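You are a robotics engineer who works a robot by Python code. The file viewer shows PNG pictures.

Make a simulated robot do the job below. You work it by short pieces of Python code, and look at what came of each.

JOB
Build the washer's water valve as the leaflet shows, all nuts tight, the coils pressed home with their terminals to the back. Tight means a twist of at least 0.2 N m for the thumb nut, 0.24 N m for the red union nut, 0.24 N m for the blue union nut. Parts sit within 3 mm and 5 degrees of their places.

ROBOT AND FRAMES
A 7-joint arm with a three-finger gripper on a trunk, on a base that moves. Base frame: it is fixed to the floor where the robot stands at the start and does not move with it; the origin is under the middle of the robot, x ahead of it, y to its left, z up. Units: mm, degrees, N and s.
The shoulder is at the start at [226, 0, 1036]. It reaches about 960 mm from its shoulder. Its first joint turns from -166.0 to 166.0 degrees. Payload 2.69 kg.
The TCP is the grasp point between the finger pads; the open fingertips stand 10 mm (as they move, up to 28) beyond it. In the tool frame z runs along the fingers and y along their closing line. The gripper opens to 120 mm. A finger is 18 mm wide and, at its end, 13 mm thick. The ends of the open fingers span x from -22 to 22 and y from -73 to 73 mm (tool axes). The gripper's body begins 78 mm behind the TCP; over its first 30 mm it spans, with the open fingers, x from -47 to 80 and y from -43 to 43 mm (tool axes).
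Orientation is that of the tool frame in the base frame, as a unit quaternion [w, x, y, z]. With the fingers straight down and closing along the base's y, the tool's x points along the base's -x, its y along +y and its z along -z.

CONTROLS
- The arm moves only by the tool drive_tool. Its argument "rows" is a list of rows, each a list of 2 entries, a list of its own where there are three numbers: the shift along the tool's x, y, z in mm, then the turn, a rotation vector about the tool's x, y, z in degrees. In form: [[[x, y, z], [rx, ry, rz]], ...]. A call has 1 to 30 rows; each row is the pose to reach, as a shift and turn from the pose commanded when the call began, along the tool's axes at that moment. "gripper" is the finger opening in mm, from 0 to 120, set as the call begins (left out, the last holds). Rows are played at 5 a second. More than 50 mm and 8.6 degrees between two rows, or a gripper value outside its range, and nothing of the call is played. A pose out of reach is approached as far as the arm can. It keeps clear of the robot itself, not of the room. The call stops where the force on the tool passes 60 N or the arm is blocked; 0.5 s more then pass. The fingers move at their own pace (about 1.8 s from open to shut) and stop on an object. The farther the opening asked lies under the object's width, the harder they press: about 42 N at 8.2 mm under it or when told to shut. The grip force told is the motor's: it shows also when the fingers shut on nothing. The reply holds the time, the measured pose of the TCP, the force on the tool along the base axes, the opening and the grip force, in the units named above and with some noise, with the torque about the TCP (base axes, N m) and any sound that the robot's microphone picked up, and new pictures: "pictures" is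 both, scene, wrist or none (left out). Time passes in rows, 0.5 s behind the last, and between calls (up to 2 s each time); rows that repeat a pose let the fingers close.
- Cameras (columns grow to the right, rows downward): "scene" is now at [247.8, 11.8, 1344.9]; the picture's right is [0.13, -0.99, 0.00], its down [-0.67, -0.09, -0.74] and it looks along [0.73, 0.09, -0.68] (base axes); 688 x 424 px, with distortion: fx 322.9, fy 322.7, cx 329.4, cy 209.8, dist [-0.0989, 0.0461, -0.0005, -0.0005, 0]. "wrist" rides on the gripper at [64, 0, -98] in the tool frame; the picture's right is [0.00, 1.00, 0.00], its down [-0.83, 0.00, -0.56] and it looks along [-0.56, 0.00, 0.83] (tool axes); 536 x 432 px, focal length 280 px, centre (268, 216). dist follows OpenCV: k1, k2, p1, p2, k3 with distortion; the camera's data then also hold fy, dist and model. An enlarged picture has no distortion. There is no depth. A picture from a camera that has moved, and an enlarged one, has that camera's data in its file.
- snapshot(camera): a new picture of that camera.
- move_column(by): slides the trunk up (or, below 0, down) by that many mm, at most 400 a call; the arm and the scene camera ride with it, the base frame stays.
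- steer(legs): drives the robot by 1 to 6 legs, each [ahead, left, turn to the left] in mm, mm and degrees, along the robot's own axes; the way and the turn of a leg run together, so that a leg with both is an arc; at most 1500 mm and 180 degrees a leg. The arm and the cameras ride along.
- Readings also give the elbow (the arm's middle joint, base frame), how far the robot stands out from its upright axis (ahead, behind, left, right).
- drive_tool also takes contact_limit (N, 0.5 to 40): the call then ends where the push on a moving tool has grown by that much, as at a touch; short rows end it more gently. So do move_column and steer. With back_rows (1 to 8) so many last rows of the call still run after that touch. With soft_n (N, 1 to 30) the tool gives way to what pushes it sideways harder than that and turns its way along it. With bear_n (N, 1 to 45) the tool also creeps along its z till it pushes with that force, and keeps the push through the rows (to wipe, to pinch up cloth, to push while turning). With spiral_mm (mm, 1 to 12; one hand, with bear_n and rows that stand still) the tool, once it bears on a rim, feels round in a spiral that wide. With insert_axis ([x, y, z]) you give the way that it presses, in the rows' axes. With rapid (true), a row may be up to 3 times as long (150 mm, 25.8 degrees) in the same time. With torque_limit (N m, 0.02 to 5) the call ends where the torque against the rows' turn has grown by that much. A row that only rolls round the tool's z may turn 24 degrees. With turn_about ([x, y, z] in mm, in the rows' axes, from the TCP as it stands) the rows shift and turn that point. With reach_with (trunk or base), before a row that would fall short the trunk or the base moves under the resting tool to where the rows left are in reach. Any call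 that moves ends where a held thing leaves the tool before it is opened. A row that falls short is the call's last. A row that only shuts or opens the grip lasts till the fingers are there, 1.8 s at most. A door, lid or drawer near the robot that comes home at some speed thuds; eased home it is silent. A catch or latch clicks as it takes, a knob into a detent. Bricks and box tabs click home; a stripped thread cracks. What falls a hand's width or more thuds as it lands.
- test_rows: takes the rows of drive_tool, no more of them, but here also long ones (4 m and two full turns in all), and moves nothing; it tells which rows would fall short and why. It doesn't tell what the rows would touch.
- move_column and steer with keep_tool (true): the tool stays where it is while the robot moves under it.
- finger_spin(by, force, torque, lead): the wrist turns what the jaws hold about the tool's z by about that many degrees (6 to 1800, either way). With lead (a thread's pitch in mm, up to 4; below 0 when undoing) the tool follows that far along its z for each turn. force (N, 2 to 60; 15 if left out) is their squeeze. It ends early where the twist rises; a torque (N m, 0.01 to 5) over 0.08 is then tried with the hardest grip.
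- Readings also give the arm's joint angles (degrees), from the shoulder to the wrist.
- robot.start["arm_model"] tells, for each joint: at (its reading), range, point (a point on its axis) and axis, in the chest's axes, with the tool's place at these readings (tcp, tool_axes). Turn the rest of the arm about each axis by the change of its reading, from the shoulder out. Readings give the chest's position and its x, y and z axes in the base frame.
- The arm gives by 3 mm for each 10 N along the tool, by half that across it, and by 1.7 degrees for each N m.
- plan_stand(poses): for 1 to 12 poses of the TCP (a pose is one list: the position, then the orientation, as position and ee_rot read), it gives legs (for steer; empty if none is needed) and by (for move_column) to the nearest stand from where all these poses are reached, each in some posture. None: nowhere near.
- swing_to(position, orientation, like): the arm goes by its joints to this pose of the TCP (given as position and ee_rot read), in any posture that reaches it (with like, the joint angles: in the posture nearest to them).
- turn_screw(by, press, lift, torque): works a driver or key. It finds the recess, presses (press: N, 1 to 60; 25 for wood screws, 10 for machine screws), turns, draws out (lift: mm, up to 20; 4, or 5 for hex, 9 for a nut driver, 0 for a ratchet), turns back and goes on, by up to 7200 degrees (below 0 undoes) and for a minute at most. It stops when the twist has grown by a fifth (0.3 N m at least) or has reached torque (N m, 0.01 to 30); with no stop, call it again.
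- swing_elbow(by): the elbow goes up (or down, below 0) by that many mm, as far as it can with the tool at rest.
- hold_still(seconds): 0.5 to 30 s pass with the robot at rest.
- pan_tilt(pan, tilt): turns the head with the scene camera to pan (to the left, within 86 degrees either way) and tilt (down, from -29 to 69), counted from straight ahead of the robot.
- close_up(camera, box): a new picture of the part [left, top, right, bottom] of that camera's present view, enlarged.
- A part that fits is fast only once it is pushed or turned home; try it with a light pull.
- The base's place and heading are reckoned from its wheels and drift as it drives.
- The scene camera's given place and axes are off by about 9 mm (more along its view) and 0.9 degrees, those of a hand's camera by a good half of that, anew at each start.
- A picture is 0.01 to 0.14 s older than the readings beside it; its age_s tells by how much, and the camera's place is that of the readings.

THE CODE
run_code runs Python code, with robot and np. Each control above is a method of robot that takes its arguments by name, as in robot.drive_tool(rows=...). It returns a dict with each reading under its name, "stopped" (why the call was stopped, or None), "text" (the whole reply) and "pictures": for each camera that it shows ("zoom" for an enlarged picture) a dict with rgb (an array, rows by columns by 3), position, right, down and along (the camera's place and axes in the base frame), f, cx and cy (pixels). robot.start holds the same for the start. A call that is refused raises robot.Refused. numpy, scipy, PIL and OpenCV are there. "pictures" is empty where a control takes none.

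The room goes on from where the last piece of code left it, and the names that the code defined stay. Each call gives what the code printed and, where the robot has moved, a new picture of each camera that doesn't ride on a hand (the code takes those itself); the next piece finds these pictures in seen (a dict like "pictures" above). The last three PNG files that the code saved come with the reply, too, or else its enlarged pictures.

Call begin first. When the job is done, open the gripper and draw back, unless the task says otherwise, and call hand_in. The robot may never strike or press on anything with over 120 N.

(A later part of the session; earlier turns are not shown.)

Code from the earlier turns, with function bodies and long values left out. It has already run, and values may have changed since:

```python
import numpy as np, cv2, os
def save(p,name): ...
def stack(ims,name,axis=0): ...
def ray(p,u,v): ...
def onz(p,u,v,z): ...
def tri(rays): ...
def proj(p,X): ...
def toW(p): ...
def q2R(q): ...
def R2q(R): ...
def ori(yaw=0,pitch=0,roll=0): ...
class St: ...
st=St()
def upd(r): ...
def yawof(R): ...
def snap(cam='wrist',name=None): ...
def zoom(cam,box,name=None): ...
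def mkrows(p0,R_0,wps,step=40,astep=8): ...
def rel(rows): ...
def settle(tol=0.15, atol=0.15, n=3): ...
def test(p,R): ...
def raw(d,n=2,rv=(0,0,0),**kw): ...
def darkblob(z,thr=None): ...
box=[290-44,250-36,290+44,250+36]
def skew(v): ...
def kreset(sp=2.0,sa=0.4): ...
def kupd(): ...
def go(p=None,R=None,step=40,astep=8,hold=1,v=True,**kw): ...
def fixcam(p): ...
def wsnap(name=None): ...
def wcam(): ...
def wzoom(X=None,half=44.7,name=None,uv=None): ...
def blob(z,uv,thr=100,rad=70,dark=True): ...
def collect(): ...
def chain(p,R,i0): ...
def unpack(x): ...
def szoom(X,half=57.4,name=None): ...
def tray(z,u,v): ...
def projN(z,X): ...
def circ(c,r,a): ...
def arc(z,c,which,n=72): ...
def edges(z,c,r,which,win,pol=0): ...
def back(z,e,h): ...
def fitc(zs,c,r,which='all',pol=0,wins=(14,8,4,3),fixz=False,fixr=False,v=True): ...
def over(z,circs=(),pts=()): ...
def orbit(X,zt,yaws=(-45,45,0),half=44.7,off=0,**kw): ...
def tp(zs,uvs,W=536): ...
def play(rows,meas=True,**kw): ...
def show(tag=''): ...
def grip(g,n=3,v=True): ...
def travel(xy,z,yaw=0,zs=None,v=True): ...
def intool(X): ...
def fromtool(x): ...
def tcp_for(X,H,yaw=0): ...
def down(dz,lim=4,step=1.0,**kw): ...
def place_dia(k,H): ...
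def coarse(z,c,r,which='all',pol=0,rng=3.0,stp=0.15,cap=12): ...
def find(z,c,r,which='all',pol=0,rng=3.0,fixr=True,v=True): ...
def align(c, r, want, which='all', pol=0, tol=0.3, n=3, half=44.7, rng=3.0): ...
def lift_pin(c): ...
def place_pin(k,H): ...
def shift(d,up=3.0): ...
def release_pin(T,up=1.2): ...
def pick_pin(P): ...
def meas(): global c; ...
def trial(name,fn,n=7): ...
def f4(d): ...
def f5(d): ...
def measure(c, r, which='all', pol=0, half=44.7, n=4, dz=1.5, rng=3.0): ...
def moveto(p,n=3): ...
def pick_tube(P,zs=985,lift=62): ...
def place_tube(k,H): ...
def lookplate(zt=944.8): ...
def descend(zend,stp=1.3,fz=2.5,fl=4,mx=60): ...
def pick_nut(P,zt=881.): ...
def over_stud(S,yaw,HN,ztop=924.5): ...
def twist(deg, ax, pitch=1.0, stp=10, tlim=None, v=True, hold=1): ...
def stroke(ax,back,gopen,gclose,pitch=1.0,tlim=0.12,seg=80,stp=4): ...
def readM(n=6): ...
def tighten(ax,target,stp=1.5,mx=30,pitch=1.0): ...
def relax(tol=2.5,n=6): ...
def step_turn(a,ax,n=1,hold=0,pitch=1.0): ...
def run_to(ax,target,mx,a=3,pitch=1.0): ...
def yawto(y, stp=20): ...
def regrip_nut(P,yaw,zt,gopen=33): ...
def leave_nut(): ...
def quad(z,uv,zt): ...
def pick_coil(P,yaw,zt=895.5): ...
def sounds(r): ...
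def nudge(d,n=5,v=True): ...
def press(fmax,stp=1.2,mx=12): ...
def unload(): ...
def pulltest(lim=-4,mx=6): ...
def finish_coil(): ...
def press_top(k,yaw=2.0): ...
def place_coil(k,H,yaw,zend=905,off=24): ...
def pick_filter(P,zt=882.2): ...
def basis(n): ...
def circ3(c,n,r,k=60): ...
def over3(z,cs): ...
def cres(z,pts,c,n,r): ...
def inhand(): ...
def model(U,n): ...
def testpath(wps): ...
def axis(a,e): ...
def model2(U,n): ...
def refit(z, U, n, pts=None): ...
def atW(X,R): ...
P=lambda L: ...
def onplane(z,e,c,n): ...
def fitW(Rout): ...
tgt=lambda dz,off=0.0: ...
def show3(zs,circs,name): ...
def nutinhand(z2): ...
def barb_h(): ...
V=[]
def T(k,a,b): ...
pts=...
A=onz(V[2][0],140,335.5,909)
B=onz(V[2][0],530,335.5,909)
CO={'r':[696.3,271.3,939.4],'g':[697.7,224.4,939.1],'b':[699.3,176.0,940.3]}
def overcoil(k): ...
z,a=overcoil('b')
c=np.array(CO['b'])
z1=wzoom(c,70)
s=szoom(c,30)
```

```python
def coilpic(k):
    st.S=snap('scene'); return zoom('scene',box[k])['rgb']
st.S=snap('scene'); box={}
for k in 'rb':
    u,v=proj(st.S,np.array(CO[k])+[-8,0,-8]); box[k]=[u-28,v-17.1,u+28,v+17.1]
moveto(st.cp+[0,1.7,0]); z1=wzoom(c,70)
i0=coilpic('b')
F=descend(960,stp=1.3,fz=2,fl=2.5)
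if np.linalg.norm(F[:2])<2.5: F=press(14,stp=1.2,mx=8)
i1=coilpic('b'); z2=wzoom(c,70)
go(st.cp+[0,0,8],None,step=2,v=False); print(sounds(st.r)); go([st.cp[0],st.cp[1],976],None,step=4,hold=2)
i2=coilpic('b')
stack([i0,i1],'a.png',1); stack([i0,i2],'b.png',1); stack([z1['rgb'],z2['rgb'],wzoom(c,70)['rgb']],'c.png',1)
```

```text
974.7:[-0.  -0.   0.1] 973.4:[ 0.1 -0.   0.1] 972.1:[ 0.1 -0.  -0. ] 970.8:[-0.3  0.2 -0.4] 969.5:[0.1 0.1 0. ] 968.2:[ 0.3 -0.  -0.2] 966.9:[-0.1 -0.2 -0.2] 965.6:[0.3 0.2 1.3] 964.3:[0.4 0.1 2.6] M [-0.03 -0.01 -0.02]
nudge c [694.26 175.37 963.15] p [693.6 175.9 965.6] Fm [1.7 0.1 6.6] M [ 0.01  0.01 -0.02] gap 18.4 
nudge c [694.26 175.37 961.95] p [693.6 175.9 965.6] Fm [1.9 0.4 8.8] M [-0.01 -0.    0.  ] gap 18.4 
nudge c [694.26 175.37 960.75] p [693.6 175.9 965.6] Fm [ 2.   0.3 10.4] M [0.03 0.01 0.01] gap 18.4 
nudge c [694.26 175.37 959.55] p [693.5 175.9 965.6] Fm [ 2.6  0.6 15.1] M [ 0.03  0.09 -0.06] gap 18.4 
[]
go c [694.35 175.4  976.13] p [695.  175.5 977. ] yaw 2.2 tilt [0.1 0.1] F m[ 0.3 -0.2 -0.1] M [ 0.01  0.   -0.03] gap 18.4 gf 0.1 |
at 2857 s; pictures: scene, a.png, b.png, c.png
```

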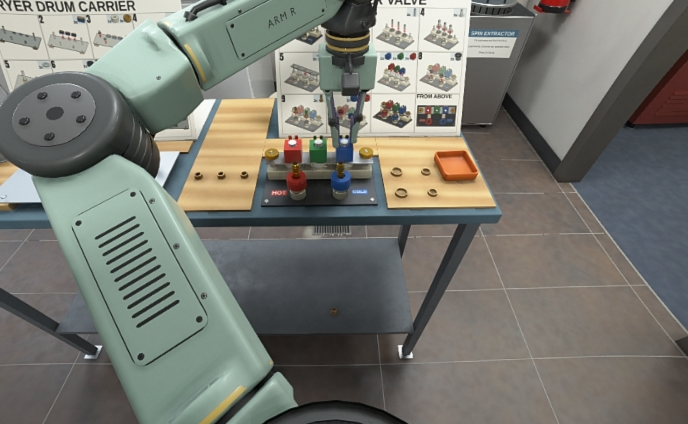

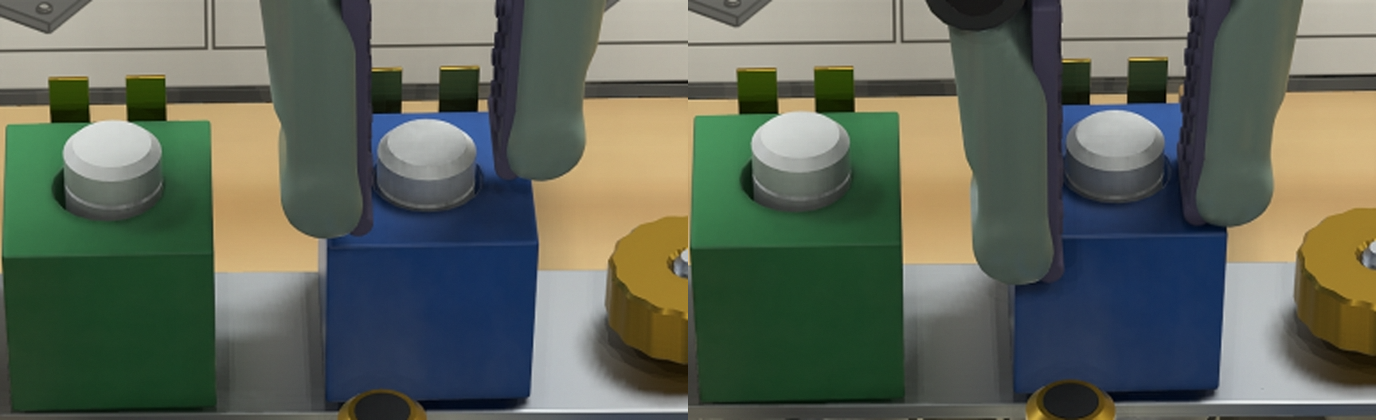

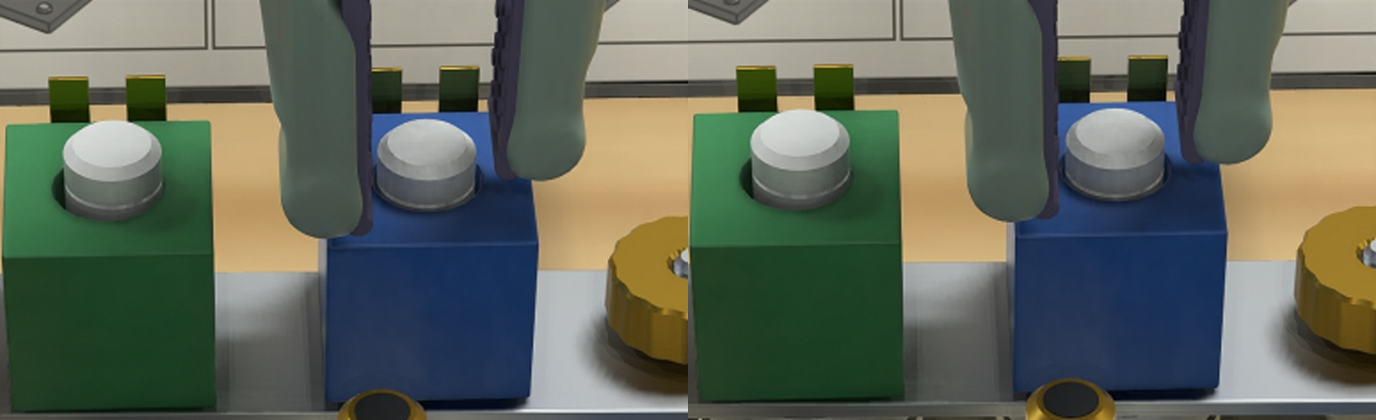

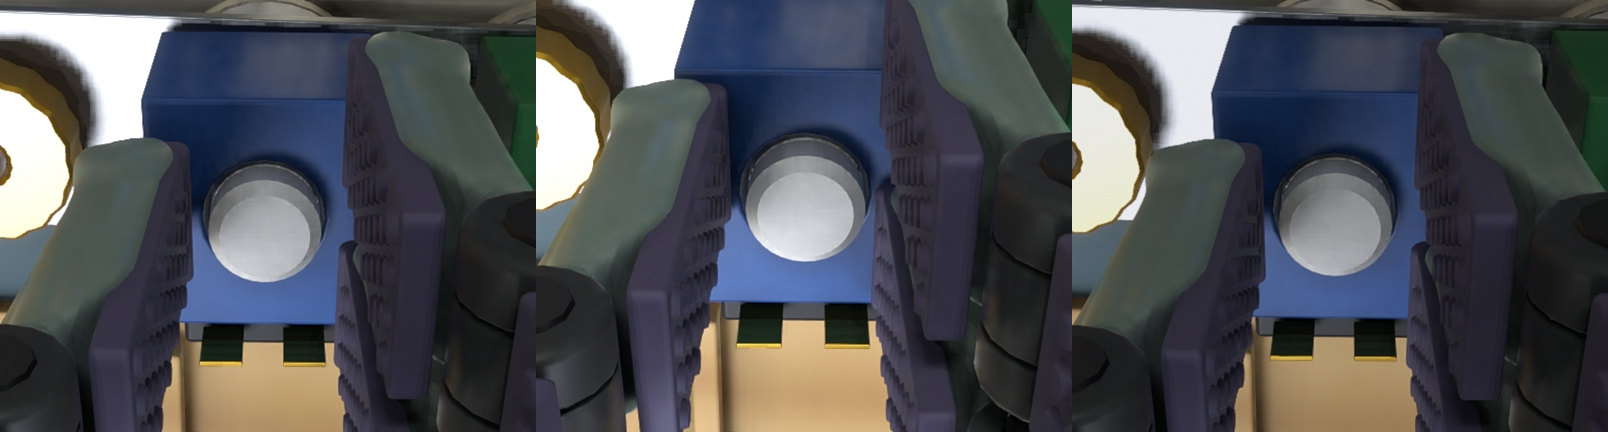

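```python
go([st.cp[0],st.cp[1],1005],None,step=10,v=False)
c=np.array(CO['r']); go([c[0]-5,c[1]-0.5,1005],2.3,step=20,v=False,hold=2)
go([c[0]-5,c[1]-0.5,976],2.3,step=6,hold=2,contact_limit=3)
z1=wzoom(c,70); i0=coilpic('r')
F=descend(960,stp=1.3,fz=2,fl=2.5)
if np.linalg.norm(F[:2])<2.5: F=press(14,stp=1.2,mx=8)
z2=wzoom(c,70)
go(st.cp+[0,0,8],None,step=2,v=False); print(sounds(st.r)); go([st.cp[0],st.cp[1],976],None,step=4,hold=2)
i2=coilpic('r'); z3=wzoom(c,70)
go([st.cp[0],st.cp[1],1040],None,step=12,v=False); grip(110,v=False)
go([560,380,1080],0,step=30,hold=3)
st.S=snap('scene'); s=szoom([670,222,910],65,'a.png')
stack([i0,i2],'b.png',1); stack([z1['rgb'],z2['rgb'],z3['rgb']],'c.png',1)
```

```text
go c [691.17 270.72 976.04] p [690.1 270.  976.3] yaw 2.2 tilt [0.1 0.1] F m[-0.  -0.2  0.2] M [-0.03  0.02 -0.02] gap 18.7 gf 0.1 | 
974.7:[-0.1 -0.   0.2] 973.4:[-0.2 -0.1 -0. ] 972.1:[0.1 0.1 0. ] 970.8:[-0.1 -0.1  0. ] 969.5:[ 0.1 -0.2 -0. ] 968.2:[0.1 0.3 0. ] 966.9:[0.2 0.  0.2] 965.6:[-0.  -0.2  0.8] 964.3:[0.3 0.3 4.3] M [ 0.1   0.01 -0.05]
nudge c [691.17 270.72 963.14] p [691.  271.1 967.5] Fm [0.8 0.3 6.4] M [0.1  0.02 0.  ] gap 18.5 
nudge c [691.17 270.72 961.94] p [690.9 271.  967.5] Fm [0.8 0.7 8.5] M [ 0.07  0.02 -0.01] gap 18.5 
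nudge c [691.17 270.72 960.74] p [690.9 271.  967.4] Fm [ 0.9  0.8 10.5] M [ 0.16  0.06 -0.02] gap 18.5 
nudge c [691.17 270.72 959.54] p [690.9 271.1 967.4] Fm [ 1.9 -0.8 13.8] M [0.13 0.   0.01] gap 18.5 
nudge c [691.17 270.72 958.34] p [690.8 271.1 967.4] Fm [ 2.2 -0.8 16. ] M [ 0.1   0.07 -0.03] gap 18.5 
[]
go c [691.1  270.77 976.01] p [690.9 270.7 976. ] yaw 2.3 tilt [0.1 0.2] F m[ 0.2 -0.3 -0.5] M [-0.01 -0.   -0.01] gap 18.5 gf 0.1 | 
go c [ 560.07  380.08 1079.95] p [ 560.4  380.5 1079.6] yaw 0.1 tilt [-0.1  0.1] F m[-0.6  0.5 -0.4] M [0.01 0.01 0.01] gap 110.3 gf 0.0 |
at 2890 s; pictures: scene, a.png, b.png, c.png
```

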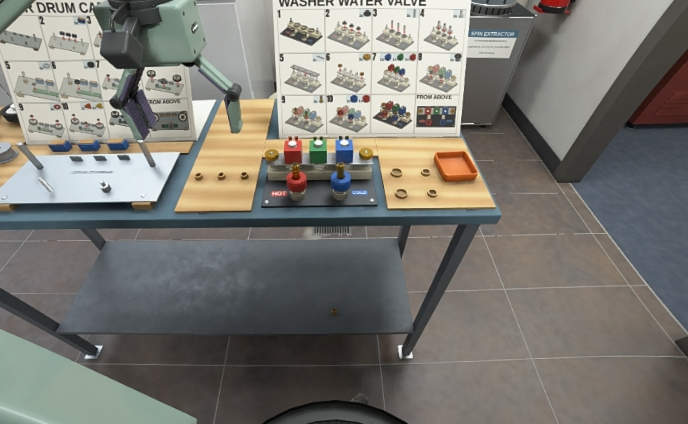

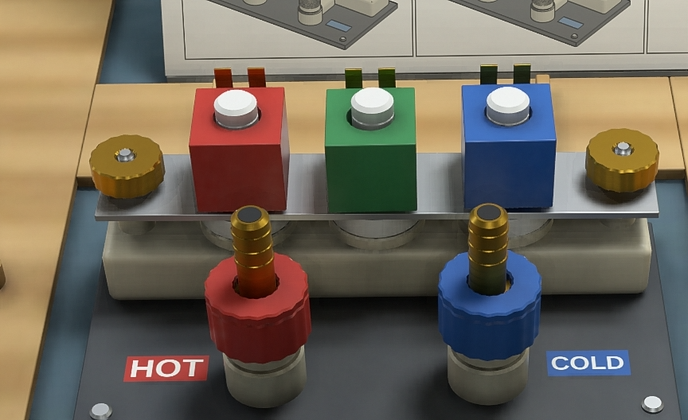

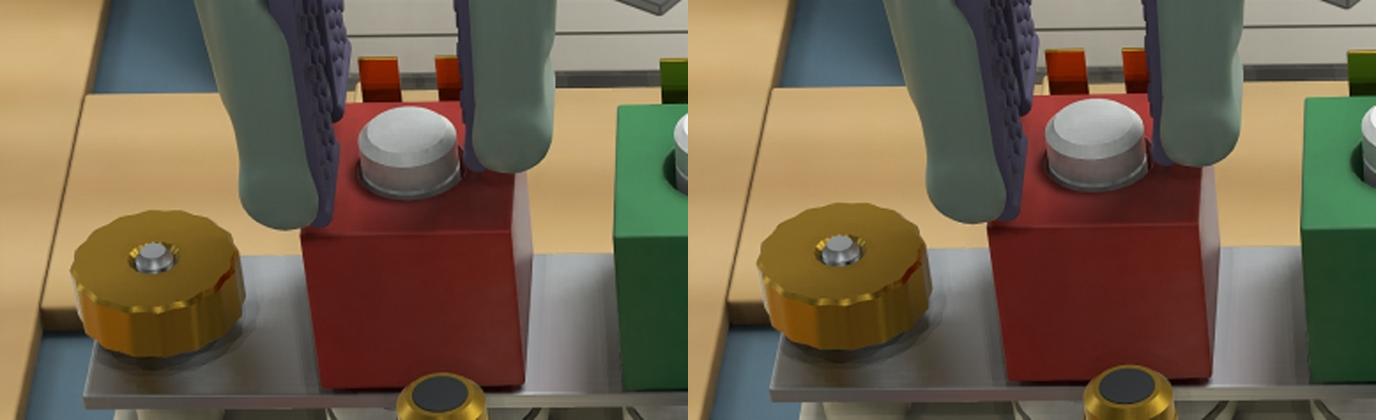

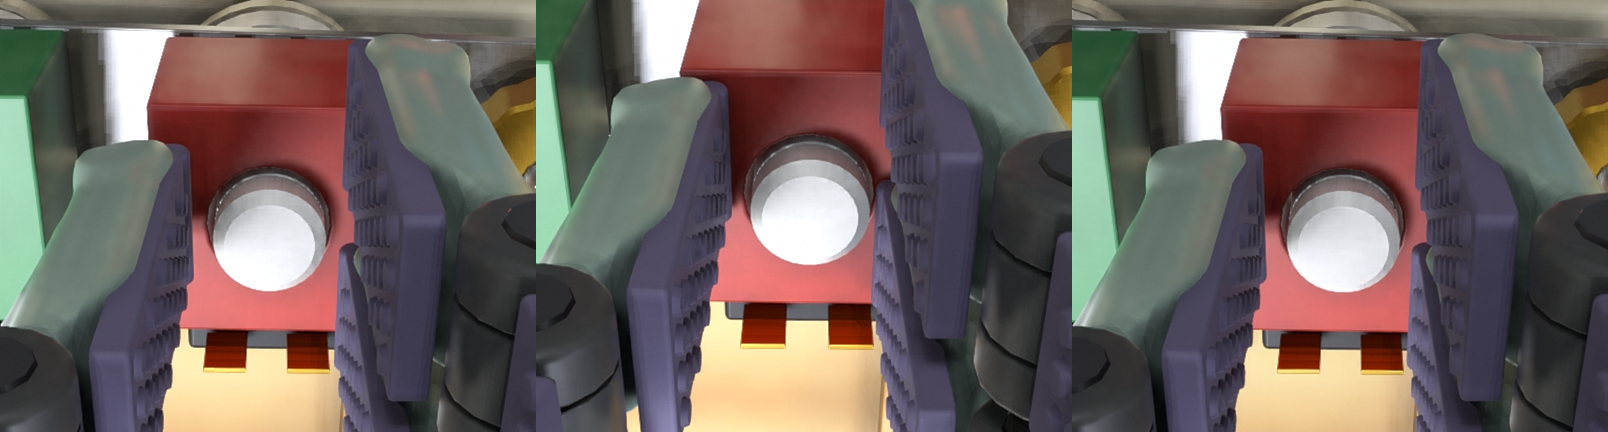

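Request:
hand_in()

```text
Handed in.
```

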